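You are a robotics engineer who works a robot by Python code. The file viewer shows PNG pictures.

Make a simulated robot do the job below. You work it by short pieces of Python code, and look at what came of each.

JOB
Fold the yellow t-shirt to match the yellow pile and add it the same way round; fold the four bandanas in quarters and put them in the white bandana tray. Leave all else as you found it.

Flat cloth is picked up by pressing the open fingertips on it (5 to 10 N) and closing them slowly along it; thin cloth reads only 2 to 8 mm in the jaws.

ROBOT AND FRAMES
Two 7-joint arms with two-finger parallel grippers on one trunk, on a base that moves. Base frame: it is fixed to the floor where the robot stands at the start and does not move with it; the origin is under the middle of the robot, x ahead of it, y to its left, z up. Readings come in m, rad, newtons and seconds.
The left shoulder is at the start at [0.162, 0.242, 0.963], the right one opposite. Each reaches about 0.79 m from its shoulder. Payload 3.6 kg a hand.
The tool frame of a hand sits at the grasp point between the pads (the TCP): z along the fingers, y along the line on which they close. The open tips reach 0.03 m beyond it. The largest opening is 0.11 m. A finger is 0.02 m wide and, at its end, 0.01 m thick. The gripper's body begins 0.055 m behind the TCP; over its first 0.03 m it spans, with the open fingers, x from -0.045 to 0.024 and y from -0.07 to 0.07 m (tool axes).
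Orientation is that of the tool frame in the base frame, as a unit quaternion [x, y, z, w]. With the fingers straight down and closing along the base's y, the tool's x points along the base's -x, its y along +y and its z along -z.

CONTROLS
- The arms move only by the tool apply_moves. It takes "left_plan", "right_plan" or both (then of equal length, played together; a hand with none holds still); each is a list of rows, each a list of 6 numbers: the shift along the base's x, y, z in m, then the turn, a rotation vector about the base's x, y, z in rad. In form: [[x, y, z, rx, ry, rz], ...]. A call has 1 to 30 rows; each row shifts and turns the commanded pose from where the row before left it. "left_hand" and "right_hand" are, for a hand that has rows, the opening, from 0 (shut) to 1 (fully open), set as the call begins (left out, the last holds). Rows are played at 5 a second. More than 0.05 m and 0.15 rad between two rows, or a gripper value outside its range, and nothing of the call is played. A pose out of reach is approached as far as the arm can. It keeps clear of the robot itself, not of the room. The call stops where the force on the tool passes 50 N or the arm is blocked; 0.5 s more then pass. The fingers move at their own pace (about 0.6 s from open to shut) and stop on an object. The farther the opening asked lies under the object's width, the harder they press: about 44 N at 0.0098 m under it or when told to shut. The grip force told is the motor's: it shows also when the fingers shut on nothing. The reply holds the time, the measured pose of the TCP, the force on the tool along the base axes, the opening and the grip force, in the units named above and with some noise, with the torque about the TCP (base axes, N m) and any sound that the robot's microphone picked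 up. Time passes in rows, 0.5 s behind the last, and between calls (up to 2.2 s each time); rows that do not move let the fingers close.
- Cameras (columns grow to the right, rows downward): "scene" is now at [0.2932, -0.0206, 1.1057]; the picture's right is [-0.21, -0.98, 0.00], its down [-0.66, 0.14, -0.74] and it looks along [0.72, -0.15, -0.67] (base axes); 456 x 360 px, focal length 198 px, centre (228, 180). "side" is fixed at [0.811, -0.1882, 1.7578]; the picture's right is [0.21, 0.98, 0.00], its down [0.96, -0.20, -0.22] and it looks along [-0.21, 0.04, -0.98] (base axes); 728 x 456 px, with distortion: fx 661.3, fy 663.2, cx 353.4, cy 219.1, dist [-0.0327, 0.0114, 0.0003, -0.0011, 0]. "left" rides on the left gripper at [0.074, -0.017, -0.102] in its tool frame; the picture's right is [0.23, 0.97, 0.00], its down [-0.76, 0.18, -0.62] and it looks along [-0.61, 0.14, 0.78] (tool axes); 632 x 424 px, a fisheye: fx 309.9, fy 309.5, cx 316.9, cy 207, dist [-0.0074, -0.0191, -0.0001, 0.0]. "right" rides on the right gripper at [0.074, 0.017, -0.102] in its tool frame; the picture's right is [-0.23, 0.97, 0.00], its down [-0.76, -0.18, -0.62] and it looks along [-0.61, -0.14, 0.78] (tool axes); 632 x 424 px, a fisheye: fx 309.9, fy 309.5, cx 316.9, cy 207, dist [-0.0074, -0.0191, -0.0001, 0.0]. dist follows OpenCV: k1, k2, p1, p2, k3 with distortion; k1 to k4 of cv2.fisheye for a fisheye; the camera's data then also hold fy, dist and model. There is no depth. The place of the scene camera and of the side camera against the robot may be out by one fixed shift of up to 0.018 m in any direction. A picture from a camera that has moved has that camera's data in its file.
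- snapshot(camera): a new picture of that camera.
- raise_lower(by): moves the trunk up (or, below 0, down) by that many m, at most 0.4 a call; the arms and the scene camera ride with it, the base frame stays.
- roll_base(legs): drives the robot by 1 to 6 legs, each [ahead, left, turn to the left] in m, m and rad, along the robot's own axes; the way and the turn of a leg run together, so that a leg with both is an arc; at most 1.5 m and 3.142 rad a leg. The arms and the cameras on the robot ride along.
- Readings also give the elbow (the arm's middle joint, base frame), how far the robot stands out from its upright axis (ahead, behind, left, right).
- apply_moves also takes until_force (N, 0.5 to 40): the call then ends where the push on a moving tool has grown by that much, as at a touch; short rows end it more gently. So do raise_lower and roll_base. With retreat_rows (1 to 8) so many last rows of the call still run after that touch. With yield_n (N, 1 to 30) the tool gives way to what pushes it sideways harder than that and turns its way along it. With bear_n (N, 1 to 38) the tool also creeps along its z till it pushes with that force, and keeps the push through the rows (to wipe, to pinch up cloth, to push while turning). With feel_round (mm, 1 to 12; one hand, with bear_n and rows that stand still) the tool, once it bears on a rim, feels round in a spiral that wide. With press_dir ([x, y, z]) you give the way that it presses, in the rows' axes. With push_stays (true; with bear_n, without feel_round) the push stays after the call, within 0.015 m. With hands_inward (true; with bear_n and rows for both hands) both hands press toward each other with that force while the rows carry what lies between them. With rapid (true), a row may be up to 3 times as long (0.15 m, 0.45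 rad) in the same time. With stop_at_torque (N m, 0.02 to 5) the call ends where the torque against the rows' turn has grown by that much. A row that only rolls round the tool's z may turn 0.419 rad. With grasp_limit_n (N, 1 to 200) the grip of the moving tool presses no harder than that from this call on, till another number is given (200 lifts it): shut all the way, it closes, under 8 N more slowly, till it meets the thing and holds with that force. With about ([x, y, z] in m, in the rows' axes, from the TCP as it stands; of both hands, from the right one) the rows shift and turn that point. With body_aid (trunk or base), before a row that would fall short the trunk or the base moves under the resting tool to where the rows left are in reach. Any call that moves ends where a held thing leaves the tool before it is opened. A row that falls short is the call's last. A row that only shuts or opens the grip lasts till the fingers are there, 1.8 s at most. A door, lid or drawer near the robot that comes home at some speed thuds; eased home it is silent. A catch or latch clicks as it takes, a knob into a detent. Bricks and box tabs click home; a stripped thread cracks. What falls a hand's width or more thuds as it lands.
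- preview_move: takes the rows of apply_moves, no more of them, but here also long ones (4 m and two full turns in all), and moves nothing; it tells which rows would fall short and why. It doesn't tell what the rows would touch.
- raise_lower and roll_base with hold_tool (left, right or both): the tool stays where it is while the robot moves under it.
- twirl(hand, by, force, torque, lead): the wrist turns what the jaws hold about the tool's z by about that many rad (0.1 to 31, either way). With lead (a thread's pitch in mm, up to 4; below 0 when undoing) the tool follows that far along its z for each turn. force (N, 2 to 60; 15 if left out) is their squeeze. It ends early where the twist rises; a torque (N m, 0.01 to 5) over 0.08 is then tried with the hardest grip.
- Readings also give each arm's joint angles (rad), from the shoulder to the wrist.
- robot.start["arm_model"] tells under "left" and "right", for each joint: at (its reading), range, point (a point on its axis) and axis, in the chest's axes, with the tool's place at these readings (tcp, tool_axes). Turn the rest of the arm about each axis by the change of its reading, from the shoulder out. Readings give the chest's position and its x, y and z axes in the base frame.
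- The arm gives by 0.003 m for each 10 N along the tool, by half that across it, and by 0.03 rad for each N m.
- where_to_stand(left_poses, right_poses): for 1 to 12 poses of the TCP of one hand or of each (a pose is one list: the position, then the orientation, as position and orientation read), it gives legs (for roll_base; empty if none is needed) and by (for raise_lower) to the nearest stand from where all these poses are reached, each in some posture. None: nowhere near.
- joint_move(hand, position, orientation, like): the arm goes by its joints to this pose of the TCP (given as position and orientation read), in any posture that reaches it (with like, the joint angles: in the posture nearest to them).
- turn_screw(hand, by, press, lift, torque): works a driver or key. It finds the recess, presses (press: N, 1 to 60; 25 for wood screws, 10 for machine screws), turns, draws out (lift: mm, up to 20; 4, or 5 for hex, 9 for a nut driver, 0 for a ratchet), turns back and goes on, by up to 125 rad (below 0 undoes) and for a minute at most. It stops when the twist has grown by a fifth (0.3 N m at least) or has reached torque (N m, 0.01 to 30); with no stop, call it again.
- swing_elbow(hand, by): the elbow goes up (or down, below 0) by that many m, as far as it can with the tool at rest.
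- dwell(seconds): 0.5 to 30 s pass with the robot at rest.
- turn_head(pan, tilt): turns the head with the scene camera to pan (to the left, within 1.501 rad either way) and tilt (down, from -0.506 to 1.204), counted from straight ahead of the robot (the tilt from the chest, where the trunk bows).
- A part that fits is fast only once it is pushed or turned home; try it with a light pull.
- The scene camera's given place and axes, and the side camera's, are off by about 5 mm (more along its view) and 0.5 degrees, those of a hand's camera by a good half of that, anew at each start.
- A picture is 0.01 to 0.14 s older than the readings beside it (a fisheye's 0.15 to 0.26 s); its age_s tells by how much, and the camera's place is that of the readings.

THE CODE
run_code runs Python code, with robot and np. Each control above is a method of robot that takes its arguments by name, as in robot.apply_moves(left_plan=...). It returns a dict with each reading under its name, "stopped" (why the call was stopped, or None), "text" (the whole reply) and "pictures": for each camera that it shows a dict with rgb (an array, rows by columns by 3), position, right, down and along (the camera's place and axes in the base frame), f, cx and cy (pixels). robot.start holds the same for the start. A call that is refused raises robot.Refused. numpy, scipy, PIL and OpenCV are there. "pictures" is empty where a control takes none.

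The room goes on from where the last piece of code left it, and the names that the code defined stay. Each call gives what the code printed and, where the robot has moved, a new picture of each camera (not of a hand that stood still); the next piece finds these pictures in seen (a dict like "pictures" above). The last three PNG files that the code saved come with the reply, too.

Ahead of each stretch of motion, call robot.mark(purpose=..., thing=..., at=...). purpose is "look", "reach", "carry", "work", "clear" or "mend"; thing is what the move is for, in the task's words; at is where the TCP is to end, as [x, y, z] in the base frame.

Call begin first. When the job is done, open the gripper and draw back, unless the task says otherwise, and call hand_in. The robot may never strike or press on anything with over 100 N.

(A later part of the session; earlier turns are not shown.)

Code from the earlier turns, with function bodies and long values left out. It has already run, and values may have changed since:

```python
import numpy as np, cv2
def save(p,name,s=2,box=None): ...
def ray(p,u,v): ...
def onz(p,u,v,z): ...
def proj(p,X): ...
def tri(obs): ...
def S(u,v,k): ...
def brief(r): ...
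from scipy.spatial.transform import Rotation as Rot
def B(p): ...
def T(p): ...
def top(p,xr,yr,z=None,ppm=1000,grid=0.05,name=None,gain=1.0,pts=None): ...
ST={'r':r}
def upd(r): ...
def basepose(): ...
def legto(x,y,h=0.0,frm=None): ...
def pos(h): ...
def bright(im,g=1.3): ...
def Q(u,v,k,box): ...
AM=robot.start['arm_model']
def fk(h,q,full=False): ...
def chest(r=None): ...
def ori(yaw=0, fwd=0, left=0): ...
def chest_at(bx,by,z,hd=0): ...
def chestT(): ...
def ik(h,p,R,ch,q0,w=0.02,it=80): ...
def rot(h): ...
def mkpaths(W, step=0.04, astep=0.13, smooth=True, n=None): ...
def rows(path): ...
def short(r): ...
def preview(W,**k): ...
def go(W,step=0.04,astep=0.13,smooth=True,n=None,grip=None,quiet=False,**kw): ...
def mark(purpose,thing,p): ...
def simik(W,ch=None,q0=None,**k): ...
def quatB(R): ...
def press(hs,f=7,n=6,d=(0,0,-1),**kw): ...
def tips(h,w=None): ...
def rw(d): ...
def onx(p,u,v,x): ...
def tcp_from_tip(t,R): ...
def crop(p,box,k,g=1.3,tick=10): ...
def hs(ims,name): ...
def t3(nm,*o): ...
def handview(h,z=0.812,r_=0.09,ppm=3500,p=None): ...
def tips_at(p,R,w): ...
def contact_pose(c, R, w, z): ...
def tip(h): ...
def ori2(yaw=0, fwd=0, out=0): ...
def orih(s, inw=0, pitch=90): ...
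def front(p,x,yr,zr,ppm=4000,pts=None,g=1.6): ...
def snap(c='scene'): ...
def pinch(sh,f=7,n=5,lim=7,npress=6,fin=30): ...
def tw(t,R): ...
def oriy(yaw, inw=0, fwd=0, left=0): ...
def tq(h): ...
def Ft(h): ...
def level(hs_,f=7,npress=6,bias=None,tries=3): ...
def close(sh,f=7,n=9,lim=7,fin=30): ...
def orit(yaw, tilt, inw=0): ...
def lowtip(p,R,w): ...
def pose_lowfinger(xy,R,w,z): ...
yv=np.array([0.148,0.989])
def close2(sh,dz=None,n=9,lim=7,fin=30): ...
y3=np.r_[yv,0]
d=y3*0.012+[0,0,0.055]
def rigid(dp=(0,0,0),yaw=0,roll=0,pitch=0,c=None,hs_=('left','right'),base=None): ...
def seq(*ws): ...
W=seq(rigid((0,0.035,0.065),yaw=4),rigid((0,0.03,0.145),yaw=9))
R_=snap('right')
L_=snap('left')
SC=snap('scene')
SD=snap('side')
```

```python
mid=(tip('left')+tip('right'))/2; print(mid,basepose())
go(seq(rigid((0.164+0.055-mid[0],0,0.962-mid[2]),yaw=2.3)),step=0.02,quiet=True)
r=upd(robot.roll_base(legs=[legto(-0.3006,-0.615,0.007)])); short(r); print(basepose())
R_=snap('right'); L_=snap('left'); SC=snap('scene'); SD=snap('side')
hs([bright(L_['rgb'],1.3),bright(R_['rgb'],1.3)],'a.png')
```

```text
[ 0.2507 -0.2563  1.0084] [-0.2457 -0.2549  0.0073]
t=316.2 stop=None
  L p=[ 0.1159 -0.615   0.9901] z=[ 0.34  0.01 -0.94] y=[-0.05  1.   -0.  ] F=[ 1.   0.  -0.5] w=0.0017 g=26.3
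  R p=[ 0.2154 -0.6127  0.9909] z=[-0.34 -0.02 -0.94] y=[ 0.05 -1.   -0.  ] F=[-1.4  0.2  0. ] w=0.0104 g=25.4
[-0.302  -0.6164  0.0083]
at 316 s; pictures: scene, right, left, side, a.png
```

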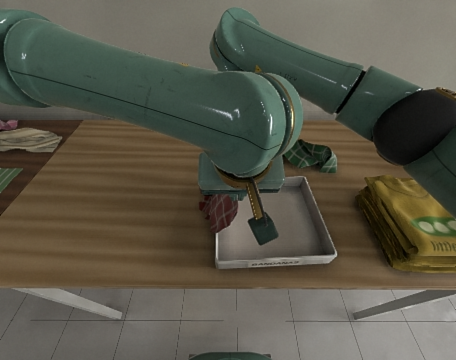

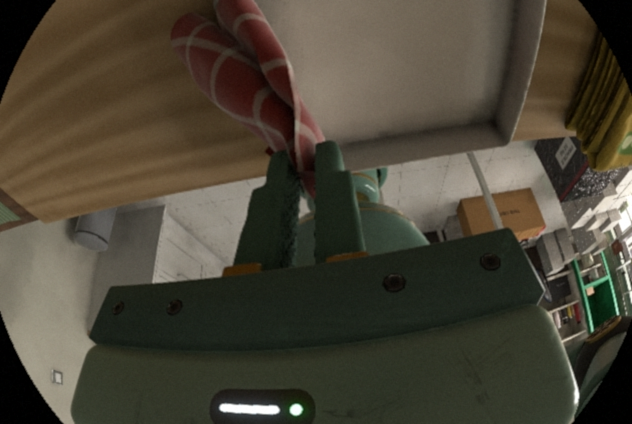

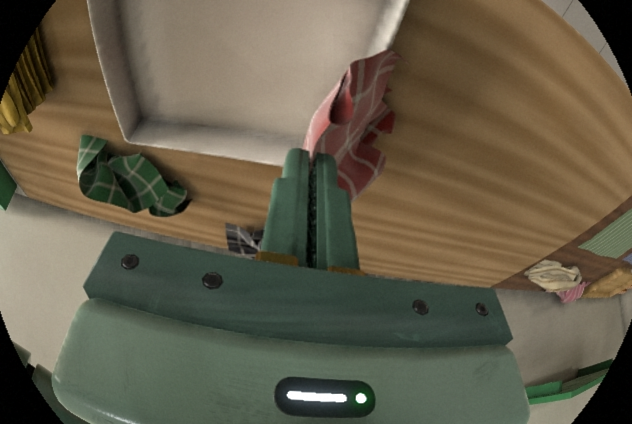

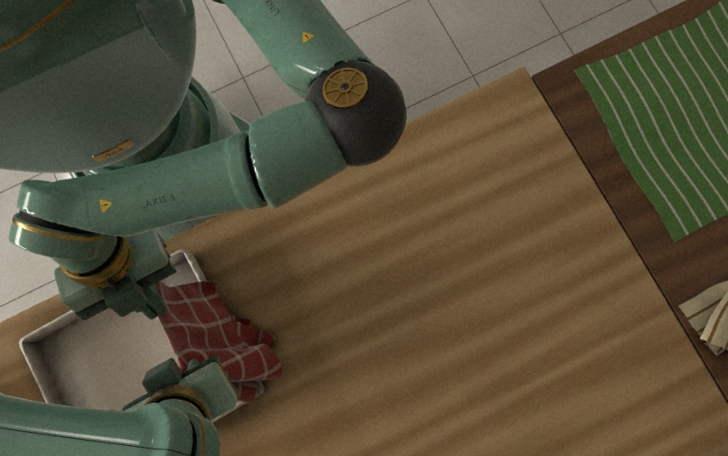

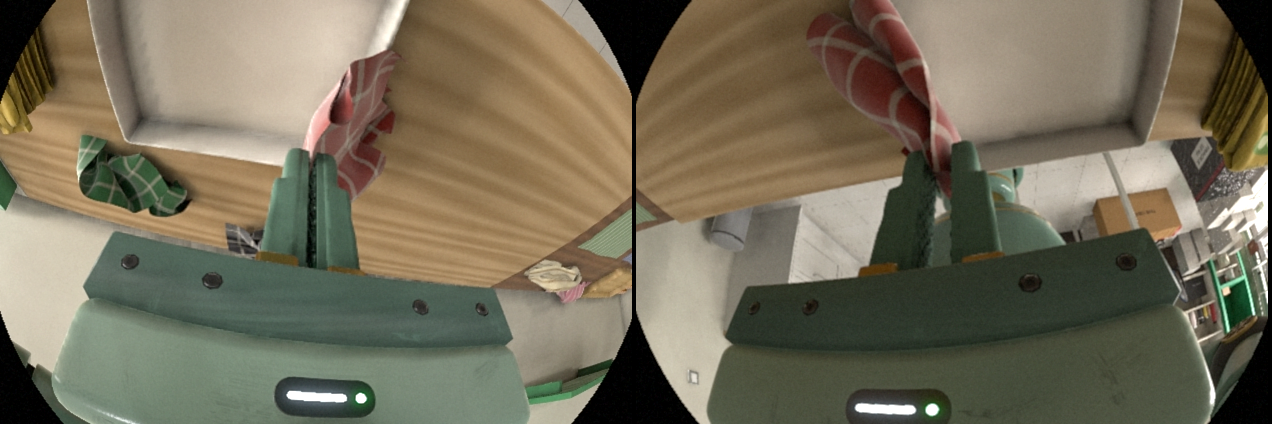

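```python
W=seq(rigid((0.001,-0.06,-0.055),roll=8),rigid((0.002,-0.115,-0.11),roll=16),rigid((0.003,-0.15,-0.137),roll=20))
simik(W); preview(W,step=0.02)
```

```text
left worst 0.0309 min [ 1.3  -0.38 -1.86  1.28  1.75 -2.58  2.44] max [ 2.03  0.21 -1.5   2.05  2.02 -1.84  2.54]
right worst 0.0001 min [ 1.16  0.04 -1.35  1.06  2.31 -2.51 -1.64] max [ 1.73  0.49 -0.88  1.37  2.72 -2.35 -1.1 ]
rows 11 left hand would fall short: row 10, 11 (row 10: joint 2 at its end (1 is at the shoulder); short by 0.007 m and 0.017 rad; no clear posture reaches the last pose from here; it does with the base -0.071 m ahead and -0.071 to the left; it does with the tool turned by [-0.244, -0.052, -0.087] rad about the base axes; with body_aid the robot looks for a place from which the rows are in reach)
at 316 s; pictures: scene, side
```

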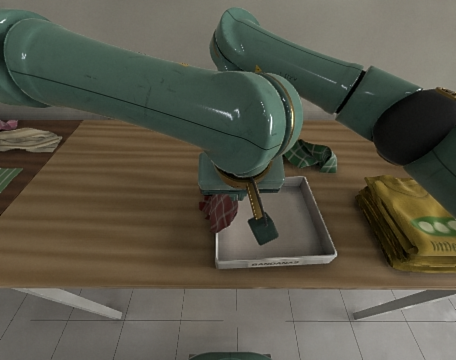

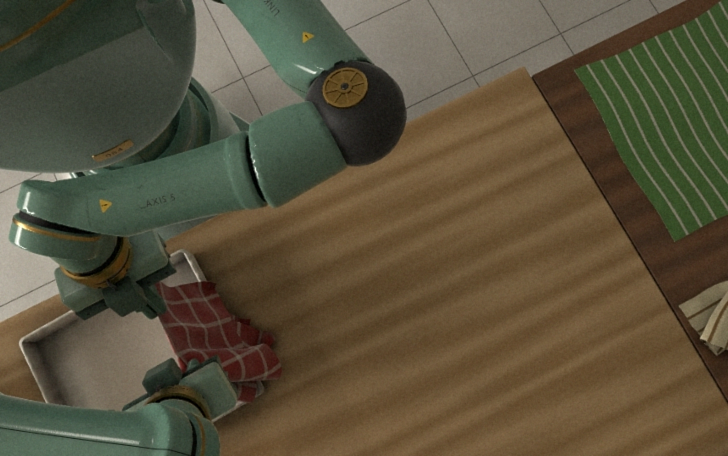

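```python
go(seq(rigid((0.001,-0.03,-0.06),roll=14)),step=0.02,quiet=True)
b=basepose(); r=upd(robot.roll_base(legs=[legto(b[0],b[1]-0.065,b[2])]))
mid=(tip('left')+tip('right'))/2; print(mid)
W=seq(rigid((0.169-mid[0],-0.74-mid[1],0.855-mid[2]),roll=4),rigid((0.170-mid[0],-0.765-mid[1],0.828-mid[2]),roll=6))
simik(W); go(W,step=0.02)
R_=snap('right'); L_=snap('left'); SC=snap('scene'); SD=snap('side')
hs([crop(L_,(170,30,560,330),2,g=1.6),crop(R_,(70,30,460,330),2,g=1.6)],'a.png')
hs([top(SD,(0.02,0.30),(-0.85,-0.54),ppm=2200,gain=1.3,grid=0.02,z=0.812),top(SC,(0.02,0.30),(-0.85,-0.54),ppm=2200,gain=1.3,grid=0.02,z=0.812)],'c.png')
```

```text
[ 0.1668 -0.7118  0.9023]
left worst 0.0001 min [ 1.81 -0.36 -1.97  1.43  2.01 -1.94  2.41] max [ 2.   -0.09 -1.85  1.8   2.07 -1.91  2.49]
right worst 0.0 min [ 1.2   0.23 -1.1   1.28  2.25 -2.35 -1.59] max [ 1.44  0.34 -0.93  1.31  2.43 -2.28 -1.32]
t=320.8 stop=None
  L p=[ 0.1203 -0.7753  0.8538] z=[ 0.35  0.33 -0.88] y=[-0.04  0.94  0.33] F=[ 1.6 -0.   0.2] w=0.0017 g=27.0
  R p=[ 0.2192 -0.7736  0.8554] z=[-0.34  0.3  -0.89] y=[ 0.05 -0.94 -0.34] F=[-1.5  0.4 -0.3] w=0.0104 g=25.5
left joints allow a turn about the tool's z of: [5.76, -0.524]
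right joints allow a turn about the tool's z of: [5.236, -1.745]
at 321 s; pictures: scene, right, left, side, a.png, c.png
```

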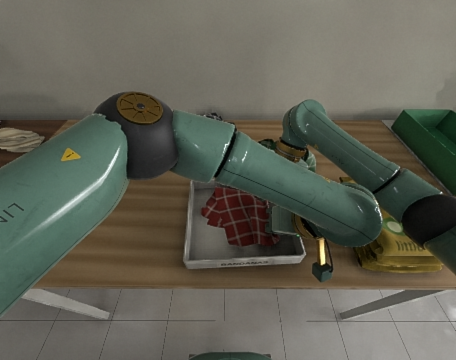

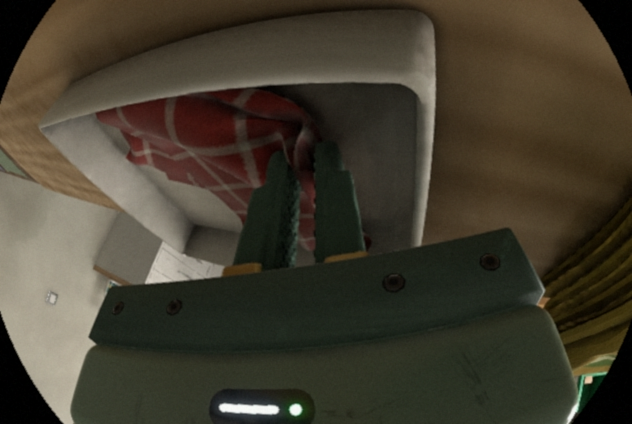

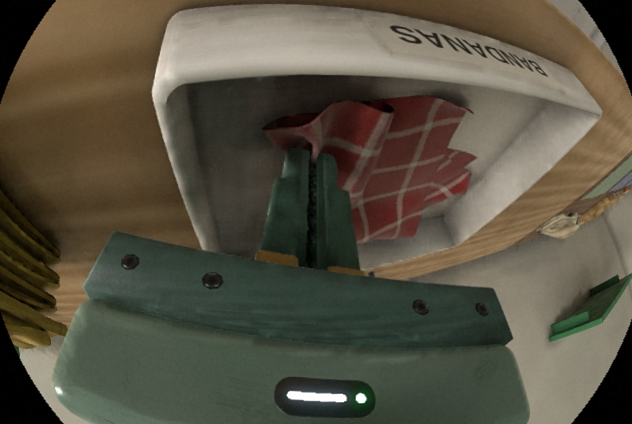

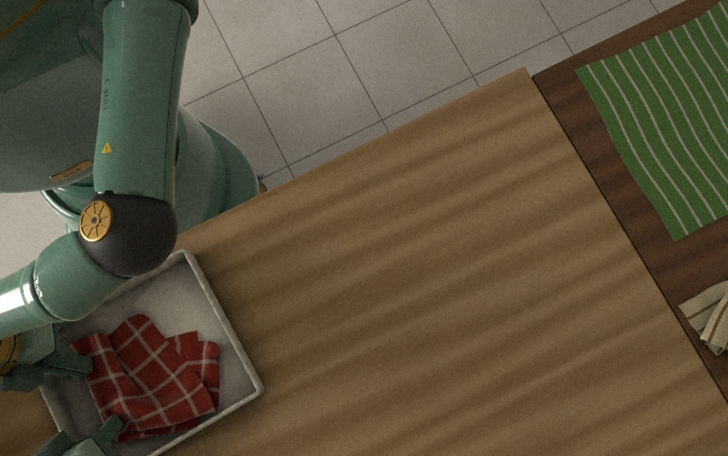

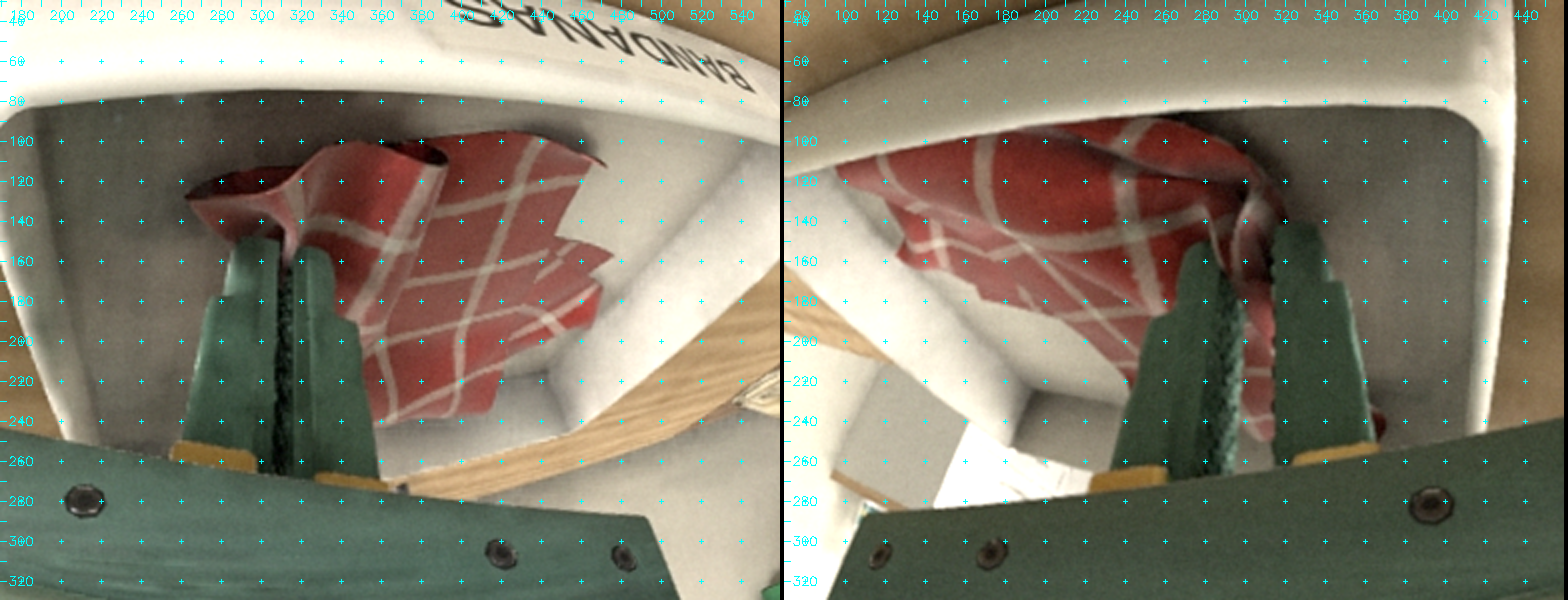

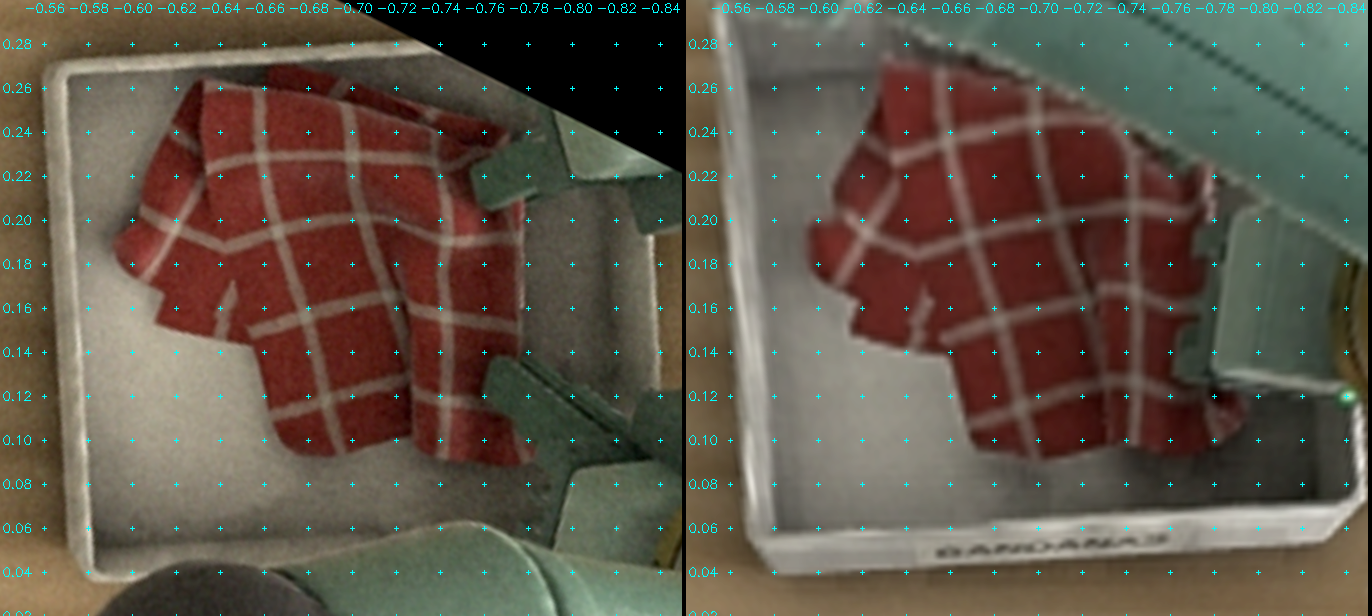

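```python
print(np.array(AM['left']['range']).round(2).tolist(),np.array(AM['right']['range']).round(2).tolist())
print(np.round(ST['r']['left_joint angles'],2),np.round(ST['r']['right_joint angles'],2),basepose(),chestT()[0])
for yaw in (0,30,45,60,90):
  for inw in (-20,-40):
    R=oriy(yaw,inw); print(yaw,inw,end=' ')
    simik({'left':[tw((0.15,-0.70,0.98),oriy(yaw/3,5)),tw((0.16,-0.62,1.18),R)]})
for yaw in (120,90,60):
    R=oriy(yaw,80); print('R camdown',yaw,R[:,2].round(2),end=' ')
    simik({'right':[tw((0.2,-0.83,0.93),oriy(150,20)),tw((0.14,-0.70,1.04),R)]})
for yaw in (270,240,210):
    R=oriy(yaw,-80); print('R camup',yaw,R[:,2].round(2),end=' ')
    simik({'right':[tw((0.2,-0.83,0.93),oriy(200,-20)),tw((0.14,-0.70,1.04),R)]})
```

```text
[[-1.15, 2.97], [-0.4, 2.57], [-2.57, 2.57], [0.03, 2.51], [-2.86, 2.86], [-2.86, 2.86], [-3.0, 3.0]] [[-1.15, 2.97], [-0.4, 2.57], [-2.57, 2.57], [0.03, 2.51], [-2.86, 2.86], [-2.86, 2.86], [-3.0, 3.0]]
[ 1.83 -0.36 -1.98  1.44  2.02 -1.92  2.41] [ 1.21  0.35 -0.95  1.32  2.25 -2.26 -1.59] [-0.3009 -0.6829  0.0083] [-0.2283 -0.681   1.1333]
0 -20 left worst 0.1066 min [ 1.82 -0.36 -1.98  1.41  2.01 -2.31  2.02] max [ 2.17  0.33 -1.35  1.72  2.84 -1.86  2.41]
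0 -40 left worst 0.1743 min [ 1.82 -0.36 -1.98  1.41  2.01 -2.13  2.  ] max [ 2.12  0.32 -1.35  1.72  2.84 -1.87  2.41]
30 -20 left worst 0.0772 min [ 1.82 -0.36 -1.98  1.43  2.01 -2.34  2.28] max [ 2.19  0.38 -1.18  1.71  2.84 -1.85  2.67]
30 -40 left worst 0.1119 min [ 1.82 -0.36 -1.98  1.43  2.01 -2.16  2.23] max [ 2.13  0.38 -1.07  1.71  2.84 -1.85  2.62]
45 -20 left worst 0.0565 min [ 1.82 -0.36 -1.98  1.43  2.01 -2.32  2.38] max [ 2.2   0.4  -1.16  1.7   2.84 -1.84  2.91]
45 -40 left worst 0.0731 min [ 1.75 -0.36 -1.98  1.43  2.01 -2.29  2.34] max [ 2.15  0.38 -0.88  1.7   2.84 -1.84  2.97]
60 -20 left worst 0.0346 min [ 1.82 -0.36 -1.98  1.43  2.01 -2.19  2.41] max [ 2.25  0.46 -1.3   1.69  2.84 -1.83  2.98]
60 -40 left worst 0.0367 min [ 1.82 -0.36 -1.98  1.43  2.01 -2.23  2.41] max [ 2.18  0.51 -1.03  1.69  2.84 -1.83  2.98]
90 -20 left worst 0.0349 min [ 1.82 -0.36 -1.98  1.43  2.01 -1.91  2.41] max [ 2.6   0.54 -1.68  1.69  2.84 -1.49  2.98]
90 -40 left worst 0.0001 min [ 1.82 -0.36 -1.98  1.43  2.01 -1.91  2.41] max [ 2.38  0.73 -1.55  1.74  2.83 -1.41  2.98]
R camdown 120 [-0.49  0.85 -0.17] right worst 0.0214 min [ 1.    0.33 -1.24  1.31  2.25 -2.3  -1.59] max [ 1.58  0.62 -0.48  1.6   2.84 -1.99 -0.34]
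R camdown 90 [ 0.    0.98 -0.17] right worst 0.0003 min [ 1.03  0.35 -1.22  1.31  2.25 -2.29 -1.59] max [ 1.56  0.85 -0.83  2.09  2.71 -0.87 -0.58]
R camdown 60 [ 0.49  0.85 -0.17] right worst 0.0002 min [ 0.81  0.35 -1.22  1.31  0.98 -2.29 -1.59] max [ 1.56  1.01 -0.74  2.49  2.58 -0.71  0.6 ]
R camup 270 [ 0.    0.98 -0.17] right worst 0.0001 min [ 0.64 -0.07 -0.95  1.31  1.82 -2.3  -2.98] max [ 1.23  0.68  0.03  2.28  2.25 -1.78 -1.49]
R camup 240 [ 0.49  0.85 -0.17] right worst 0.0043 min [ 0.48  0.29 -0.95  1.31  1.33 -2.3  -2.87] max [ 1.22  0.68 -0.27  2.49  2.25 -1.41 -1.48]
R camup 210 [ 0.85  0.49 -0.17] right worst 0.0462 min [ 0.74  0.34 -0.95  1.31  0.32 -2.3  -1.96] max [ 1.22  0.68 -0.66  2.49  2.25 -1.59 -1.49]
at 321 s; pictures: none, as the robot has not moved
```

```python
print(ST['r']['text'])
for yaw,inw in ((90,-40),(75,-40),(90,-55)):
    W={'left':[(None,None),tw((0.135,-0.72,0.93),oriy(15,12,0,10)),tw((0.15,-0.66,1.05),oriy(45,-5)),tw((0.17,-0.61,1.17),oriy(yaw,inw))],
       'right':[(pos('right')+[0.005,-0.01,0.04],None),tw((0.22,-0.84,0.93),oriy(160,25,0,10)),tw((0.21,-0.85,0.98),oriy(125,45)),tw((0.18,-0.84,1.02),oriy(90,70))]}
    simik(W); preview(W)
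```

```text
time_s: 320.8
left_position: [0.7371, -0.5493, 0.8538]
left_orientation: [-0.117, 0.962, 0.193, 0.155]
left_contact_force: [1.6, 0.4, 0.2]
left_torque: [-0.03, -0.01, 0.0]
left_gripper_width: 0.0017
left_grip_force: 27.0
left_joint angles: [1.827, -0.36, -1.977, 1.436, 2.016, -1.915, 2.412]
left_elbow: [0.6379, -0.3651, 1.1341]
right_position: [0.8322, -0.5219, 0.8554]
right_orientation: [0.955, 0.181, -0.188, -0.142]
right_contact_force: [-1.6, 0.0, -0.3]
right_torque: [-0.04, 0.01, 0.04]
right_gripper_width: 0.0104
right_grip_force: 25.5
right_joint angles: [1.208, 0.353, -0.953, 1.316, 2.251, -2.265, -1.59]
right_elbow: [0.7357, -0.788, 0.9829]
left joints allow a turn about the tool's z of: [5.76, -0.524]
right joints allow a turn about the tool's z of: [5.236, -1.745]
trunk travel left (down, up): [-0.247, 0.516]
robot x, y, heading: [0.3064, -0.5694, 0.271]
stands out: [0.65, 0.32, 0.31, 0.41]
chest position: [0.376, -0.5487, 1.1333]
chest axes: [[0.9442, 0.2615, -0.2001], [-0.2669, 0.9637, -0.0001], [0.1928, 0.0535, 0.9798]]
head pan, tilt: [0.002, 0.852]
left worst 0.0003 min [ 1.82 -0.36 -1.98  1.43  2.01 -1.91  2.41] max [ 2.31  0.74 -1.6   1.72  2.8  -1.45  2.98]
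right worst 0.0077 min [ 0.84  0.35 -1.21  1.27  2.25 -2.37 -1.59] max [ 1.57  0.89 -0.39  1.85  2.84 -1.54 -0.48]
rows 18 right hand would fall short: row 9 (row 9: joint 5 at its end (1 is at the shoulder); short by 0.008 m and 0.105 rad; another posture of the arm reaches the last pose; with body_aid the robot looks for a place from which the rows are in reach)
left worst 0.007 min [ 1.82 -0.36 -1.98  1.43  2.01 -1.91  2.41] max [ 2.23  0.65 -1.27  1.68  2.84 -1.8   2.98]
right worst 0.0077 min [ 0.87  0.35 -1.2   1.26  2.25 -2.37 -1.59] max [ 1.56  0.93 -0.45  1.85  2.84 -1.49 -0.52]
rows 16 right hand would fall short: row 9 (row 9: joint 5 at its end (1 is at the shoulder); short by 0.006 m and 0.07 rad; another posture of the arm reaches the last pose; with body_aid the robot looks for a place from which the rows are in reach)
left worst 0.0 min [ 1.82 -0.36 -1.98  1.43  2.01 -1.91  2.41] max [ 2.22  0.87 -1.47  1.81  2.79 -1.24  2.83]
right worst 0.008 min [ 0.84  0.35 -1.2   1.27  2.25 -2.37 -1.59] max [ 1.56  0.89 -0.39  1.85  2.84 -1.54 -0.48]
rows 19 right hand would fall short: row 10 (row 10: joint 5 at its end (1 is at the shoulder); short by 0.005 m and 0.052 rad; another posture of the arm reaches the last pose; with body_aid the robot looks for a place from which the rows are in reach)
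at 321 s; pictures: scene, side
```

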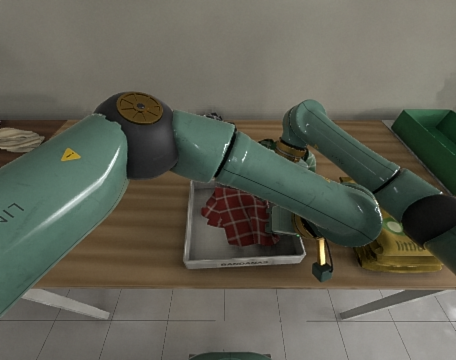

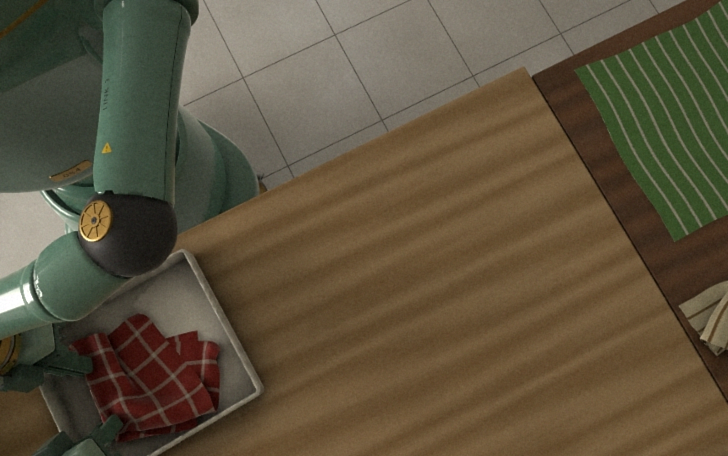

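```python
def simik(W,ch=None,q0=None,**k):
    pa=mkpaths(W,**k); ch=ch or chestT()
    for h,(pp,rr) in pa.items():
        q=np.array(ST['r'][h+'_joint angles']); worst=0; Qs=[]; E=[]
        for p,R in zip(pp,rr.as_matrix()):
            q,e,el=ik(h,p,R,ch,q); worst=max(worst,e); Qs.append(q); E.append(el)
        Qs=np.array(Qs); E=np.array(E); print(h,'worst',round(worst,4),'min',Qs.min(0).round(2),'max',Qs.max(0).round(2),'low elbow',E[E[:,2].argmin()].round(2))
mark('mend','red bandana: shake out the slipped inner layer',(0.17,-0.63,1.22))
go({'right':[(pos('right')+[0.002,-0.003,0.008],None),(pos('right')+[0.012,-0.03,0.05],None)]},step=0.015,grip={'right':0.035},quiet=True)
r=upd(robot.raise_lower(by=0.12)); short(r); print(chestT()[0])
W={'left':[tw((0.135,-0.72,1.04),oriy(15,10,0,8)),tw((0.15,-0.66,1.14),oriy(50,-12)),tw((0.17,-0.61,1.22),oriy(90,-48))],
   'right':[tw((0.22,-0.83,1.02),oriy(150,30,0,8)),tw((0.19,-0.84,1.04),oriy(112,55)),tw((0.16,-0.82,1.07),oriy(90,75))]}
simik(W); preview(W)
```

```text
t=324.2 stop=None
  L p=[ 0.1205 -0.7763  0.9729] z=[ 0.35  0.33 -0.88] y=[-0.04  0.94  0.34] F=[ 0.1 -0.2 -0.2] w=0.0017 g=26.3
  R p=[ 0.2322 -0.8041  1.024 ] z=[-0.34  0.3  -0.89] y=[ 0.05 -0.94 -0.34] F=[-0.2  0.1 -0.2] w=0.0354 g=0.1
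[-0.2654 -0.6815  1.2535]
left worst 0.0002 min [ 1.75 -0.38 -2.05  1.3   2.02 -1.79  2.23] max [ 2.06  0.8  -1.67  1.73  2.72 -1.2   2.7 ] low elbow [ 0.03 -0.58  1.26]
right worst 0.0002 min [ 0.91  0.35 -1.26  0.93  2.4  -2.31 -1.73] max [ 1.44  1.   -0.95  1.71  2.8  -1.18 -0.91] low elbow [-0.09 -1.17  1.13]
rows 18 every row is in reach
at 324 s; pictures: scene, right, left, side
```

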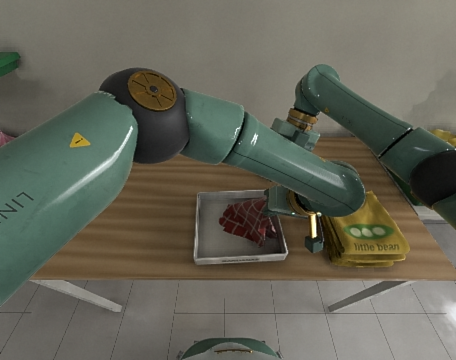

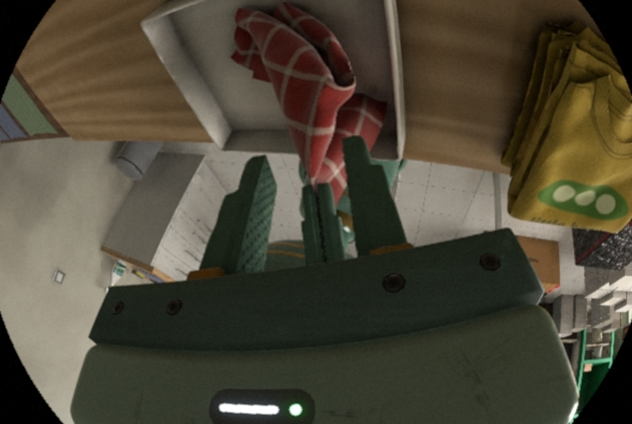

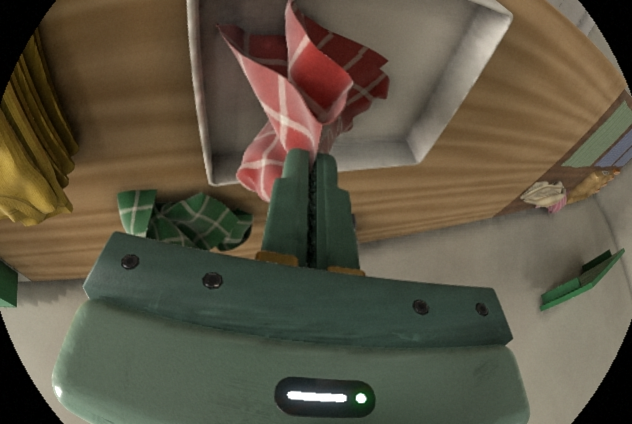

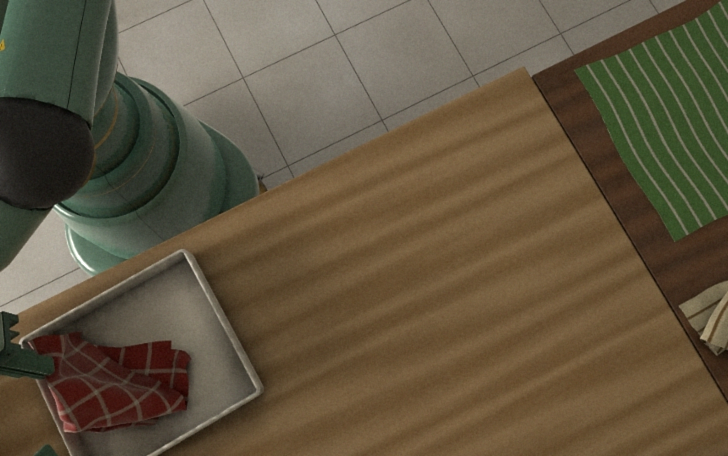

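```python
go(W,grip={'right':0.07})
def look(names=('scene','left','right','side')):
    global SC,L_,R_,SD
    SC=snap('scene'); L_=snap('left'); R_=snap('right'); SD=snap('side')
look()
hs([bright(L_['rgb'],1.3),bright(R_['rgb'],1.3)],'a.png')
hs([crop(SC,(140,20,340,260),4)],'c.png')
```

```text
t=328.9 stop=None
  L p=[ 0.1699 -0.5874  1.2404] z=[-0.01 -0.75 -0.67] y=[-1.    0.    0.01] F=[-0.2 -0.3  0.2] w=0.0017 g=26.3
  R p=[ 0.1588 -0.8481  1.0794] z=[ 0.    0.97 -0.26] y=[-1.  0. -0.] F=[-0.5  0.1 -0.4] w=0.0696 g=0.0
left joints allow a turn about the tool's z of: [6.283, -0.349]
right joints allow a turn about the tool's z of: [4.189, -3.142]
at 330 s; pictures: scene, right, left, side, a.png, c.png
```

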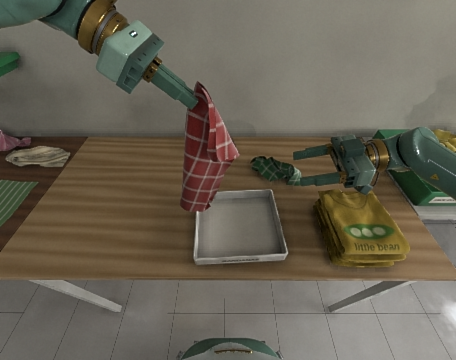

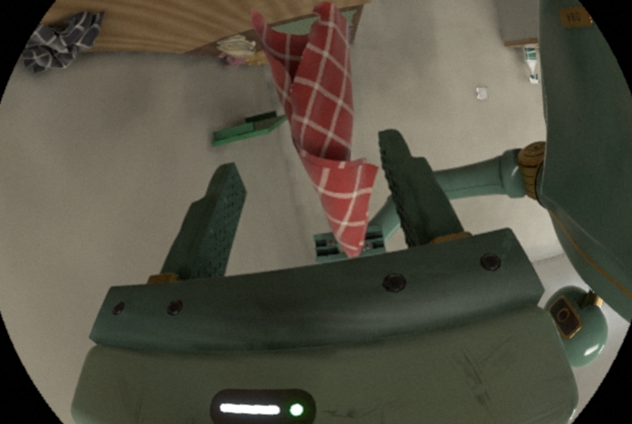

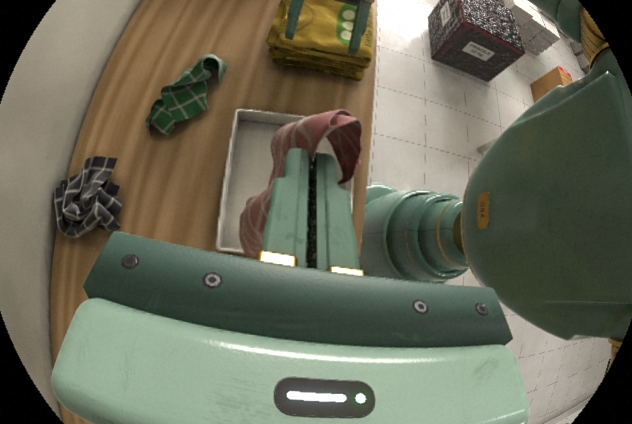

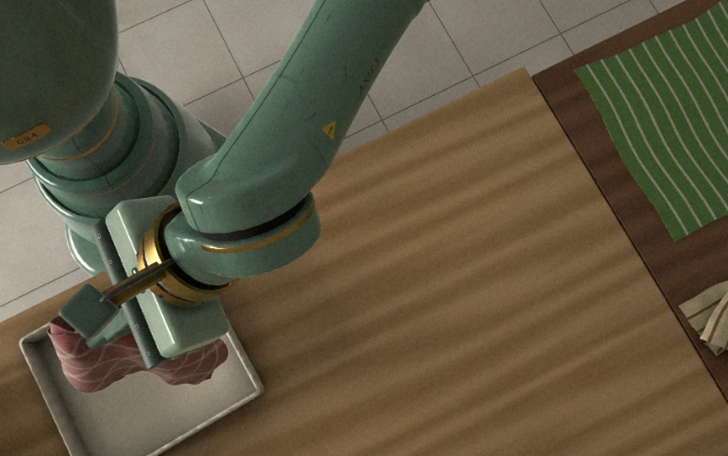

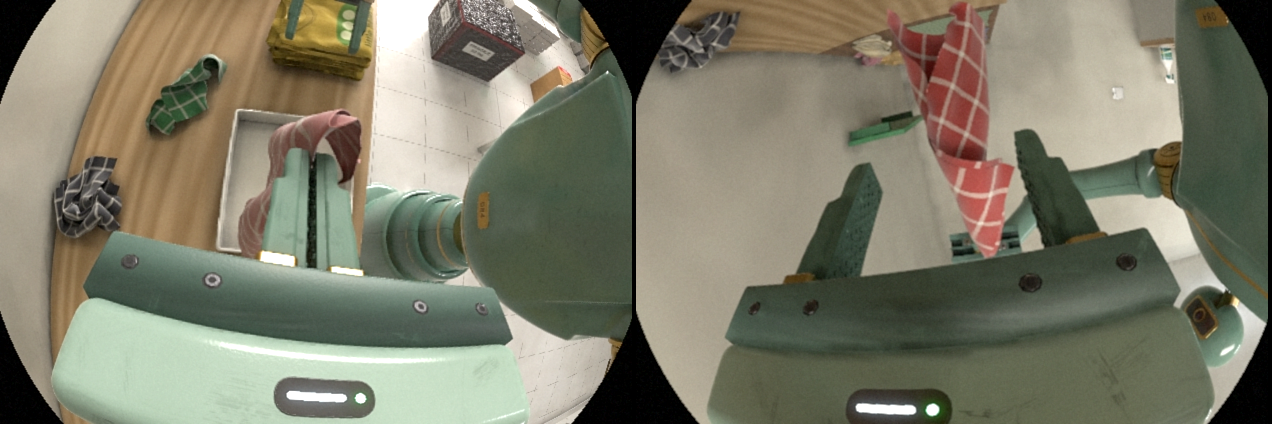

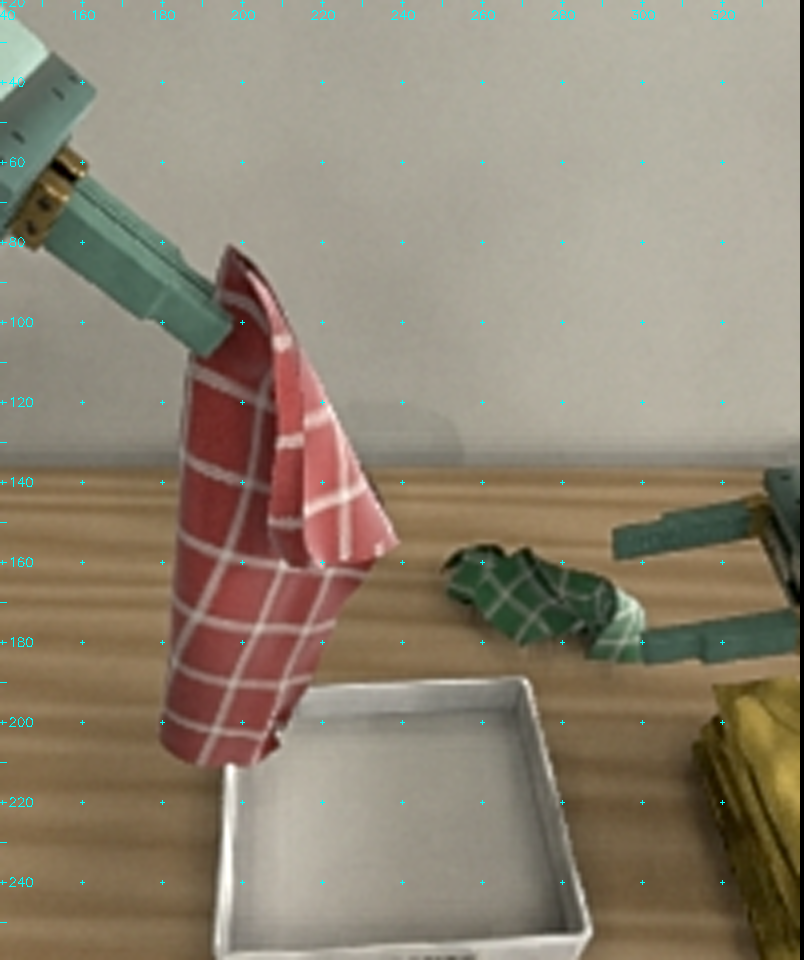

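```python
hs([crop(R_,(230,0,410,270),4,g=1.5),crop(L_,(230,90,390,270),5,g=1.5)],'a.png')
hs([crop(SC,(170,70,250,220),7),crop(SD,(30,290,150,410),7,g=1.6)],'c.png')
print(T(R_['position']),T(L_['position']),T(SC['position']),T(SD['position']),tip('left'))
```

```text
[ 0.1377 -0.9662  1.0348] [ 0.1827 -0.5638  1.3667] [-0.1485 -0.6723  1.3888] [ 0.2974 -0.4348  1.7578] [ 0.1697 -0.6098  1.2204]
at 330 s; pictures: a.png, c.png
```

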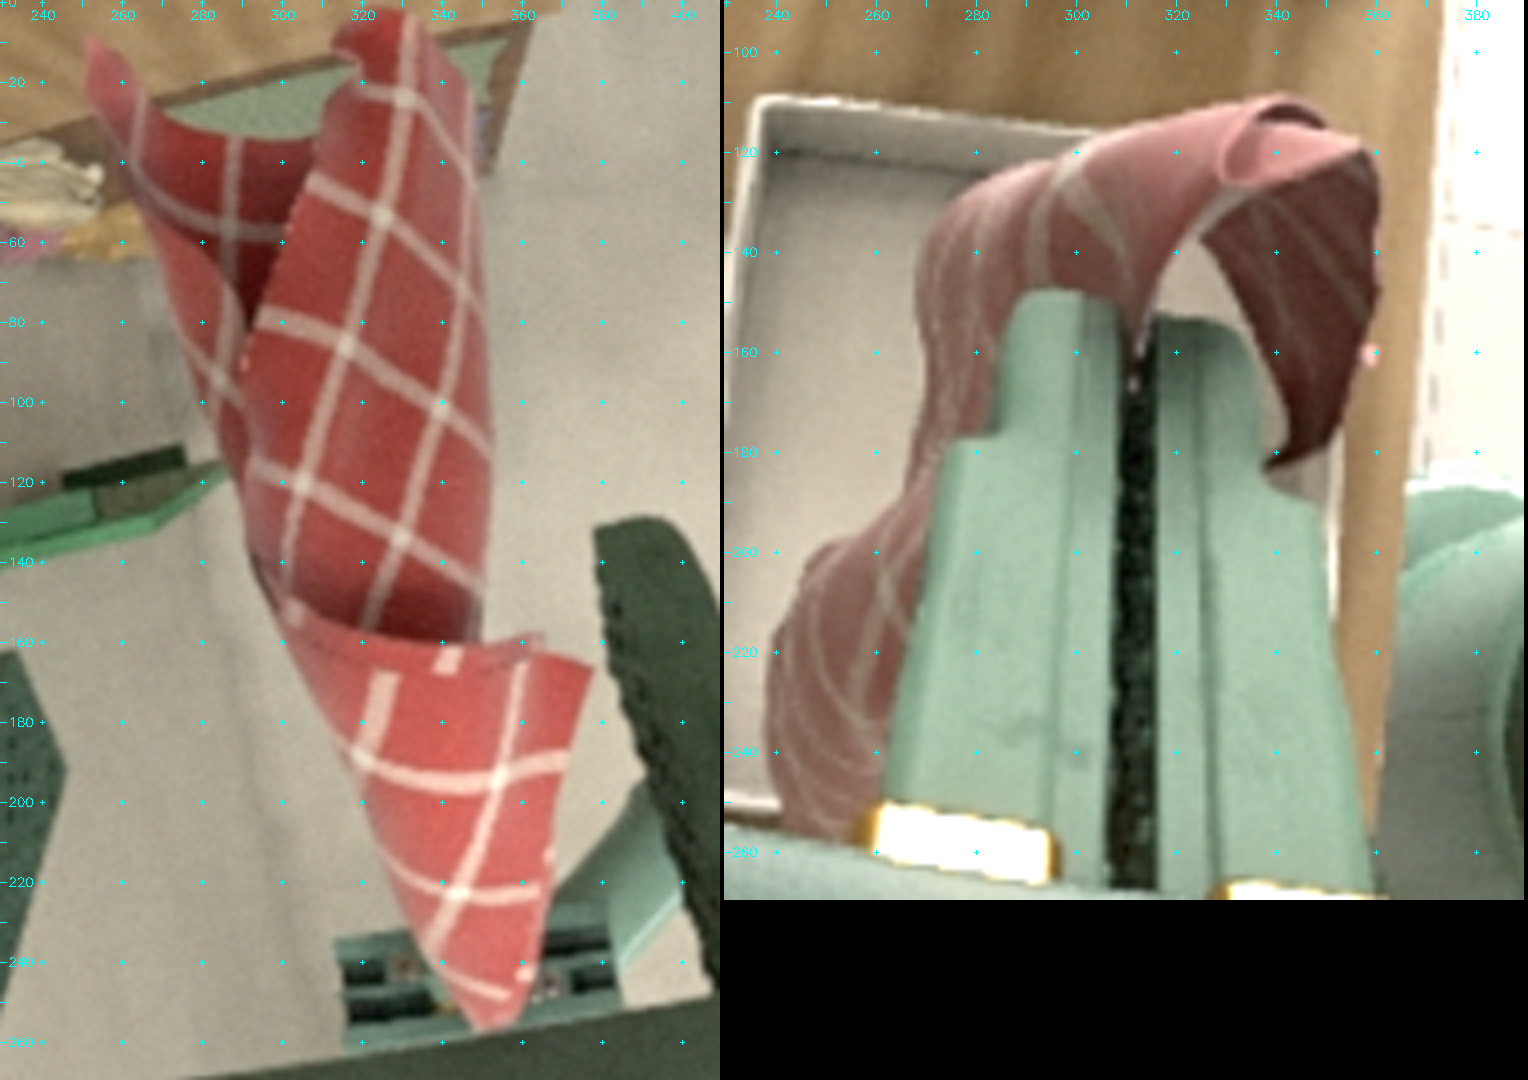

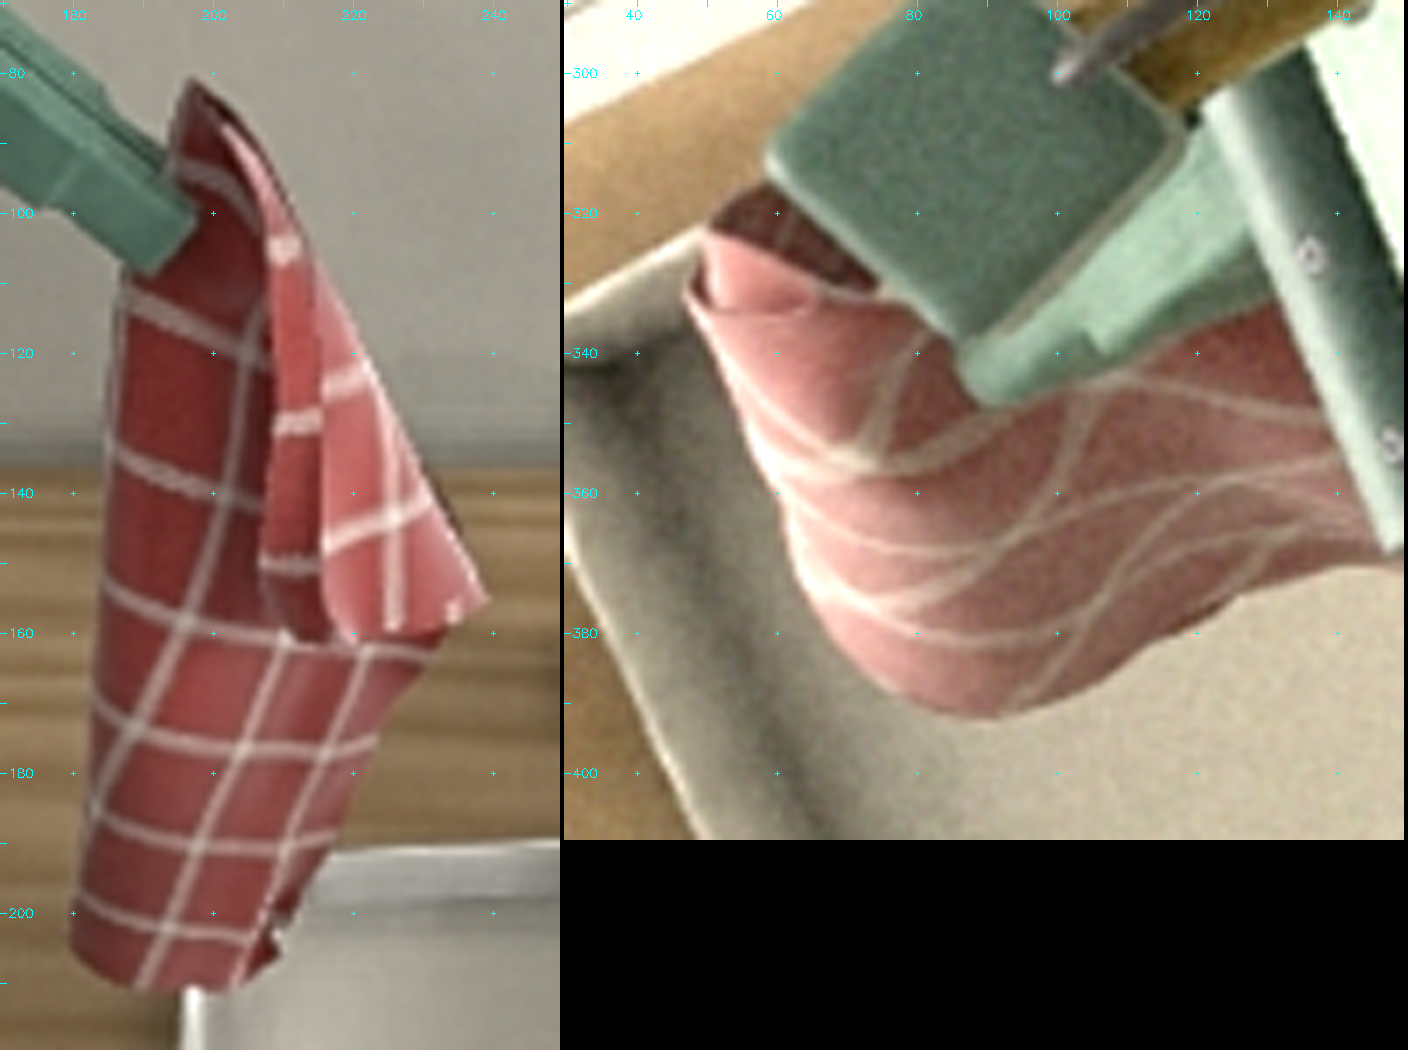

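```python
t3('inner corner a',(SC,212,161),(L_,338,184))
t3('inner corner b',(SC,207,153),(L_,349,181))
t3('inner corner R',(SC,212,161),(R_,363,158))
t3('outer corner',(SC,220,161),(L_,358,160))
t3('outer corner R',(SC,220,161),(R_,377,166))
t3('outer cross',(SC,225.5,143.5),(R_,371,190))
t3('outer cross2',(SC,222,123),(R_,364,222))
t3('top',(SC,197,81),(R_,351,257),(L_,330,123))
t3('bend',(SC,238.5,155),(R_,360,165))
t3('bend2',(SC,234,156.5),(R_,377,166))
t3('bottom1',(SC,209,204),(R_,325,1))
t3('bottom2',(SC,209,200),(R_,252,10))
```

```text
inner corner a [ 0.1317 -0.6346  1.1226] [0.0042, 0.0042]
inner corner b [ 0.1282 -0.6294  1.1472] [0.0018, 0.0018]
inner corner R [ 0.1281 -0.6388  1.1262] [0.0013, 0.0013]
outer corner [ 0.1198 -0.6528  1.1347] [0.0023, 0.0023]
outer corner R [ 0.1168 -0.6545  1.1345] [0.0032, 0.0032]
outer cross [ 0.1297 -0.6633  1.1602] [0.0071, 0.0071]
outer cross2 [ 0.1412 -0.6576  1.1974] [0.005, 0.005]
top [ 0.1651 -0.6195  1.2598] [0.0025, 0.0017, 0.0029]
bend [ 0.1379 -0.6885  1.1241] [0.0082, 0.0082]
bend2 [ 0.1227 -0.6793  1.132 ] [0.0097, 0.0097]
bottom1 [ 0.1384 -0.6212  0.9509] [0.0094, 0.0094]
bottom2 [ 0.2003 -0.6136  0.9231] [0.0146, 0.0146]
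at 330 s; pictures: none, as the robot has not moved
```

```python
hs([crop(SD,(30,290,260,420),5,g=1.6)],'c.png')
def epi(pa,u,v,pb,ds):
    o,d=ray(pa,u,v); P=np.array([o+d*s for s in ds]); return np.c_[T(P).round(3),proj(pb,P).round(0)]
np.set_printoptions(suppress=True,linewidth=150)
print(epi(R_,252,10,SD,np.arange(0.3,0.43,0.02)))
print(epi(R_,252,10,SC,np.arange(0.3,0.43,0.02))[:,3:])
print(epi(R_,325,1,SC,np.arange(0.3,0.43,0.02)))
```

```text
[[  0.197  -0.684   0.952 128.    386.   ]
 [  0.201  -0.665   0.947 145.    382.   ]
 [  0.205  -0.646   0.941 162.    378.   ]
 [  0.209  -0.628   0.936 179.    373.   ]
 [  0.213  -0.609   0.93  195.    369.   ]
 [  0.217  -0.59    0.925 212.    365.   ]
 [  0.221  -0.571   0.919 228.    361.   ]]
[[233. 190.]
 [227. 190.]
 [220. 190.]
 [214. 190.]
 [208. 190.]
 [202. 190.]
 [196. 190.]]
[[  0.132  -0.676   0.959 230.    208.   ]
 [  0.131  -0.657   0.954 223.    209.   ]
 [  0.131  -0.637   0.949 216.    210.   ]
 [  0.131  -0.618   0.944 208.    211.   ]
 [  0.13   -0.598   0.939 201.    213.   ]
 [  0.13   -0.579   0.934 194.    214.   ]
 [  0.129  -0.56    0.929 187.    215.   ]]
at 330 s; pictures: c.png
```

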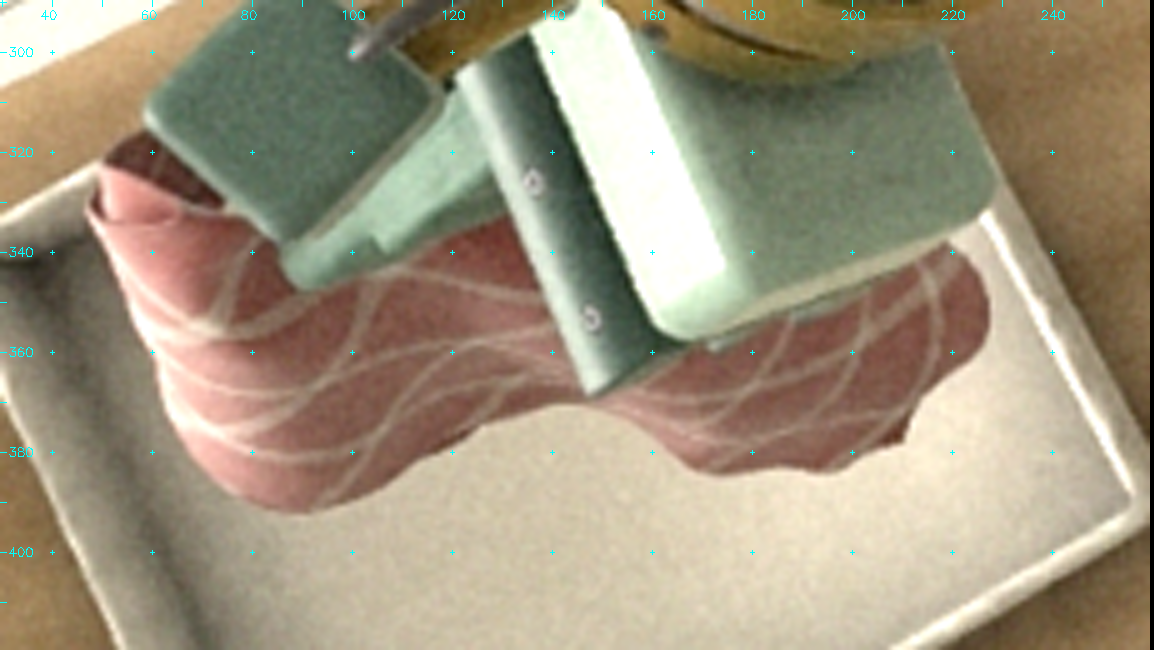

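```python
mark('reach','red bandana: hanging corner',(0.18,-0.62,1.035))
R0_=R_; L0=tip('left')
W={'left':[(pos('left')+[-0.04,-0.02,0.10],None)],'right':[tw((0.172,-0.70,1.04),oriy(90,90))]}
simik(W); go(W,step=0.025,grip={'right':0.04})
look()
hs([crop(R_,(200,40,440,280),4,g=1.5),crop(SC,(170,60,290,220),6)],'a.png')
hs([crop(SD,(0,220,230,400),5,g=1.6)],'c.png'); print(T(ST['r']['right_elbow']))
```

```text
left worst 0.0001 min [ 2.03  0.75 -1.7   1.71  2.74 -1.34  2.67] max [ 2.19  0.79 -1.57  1.73  2.84 -1.2   2.93] low elbow [-0.03 -0.24  1.33]
right worst 0.0001 min [ 0.72  0.59 -0.82  1.56  2.64 -1.22 -1.21] max [ 0.82  0.96 -0.81  1.72  2.69 -1.07 -0.98] low elbow [-0.07 -1.08  1.04]
t=332.0 stop=None
  L p=[ 0.1292 -0.6076  1.3409] z=[-0.   -0.75 -0.67] y=[-1.   -0.    0.01] F=[-0.1 -0.1  0. ] w=0.0017 g=26.5
  R p=[ 0.1721 -0.7291  1.0396] z=[ 0.  1. -0.] y=[-1.  0.  0.] F=[-0.3 -0.1 -0.3] w=0.0415 g=0.0
left joints allow a turn about the tool's z of: [6.283, 0.0]
right joints allow a turn about the tool's z of: [4.363, -2.443]
[-0.0757 -1.0722  1.0351]
at 334 s; pictures: scene, right, left, side, a.png, c.png
```

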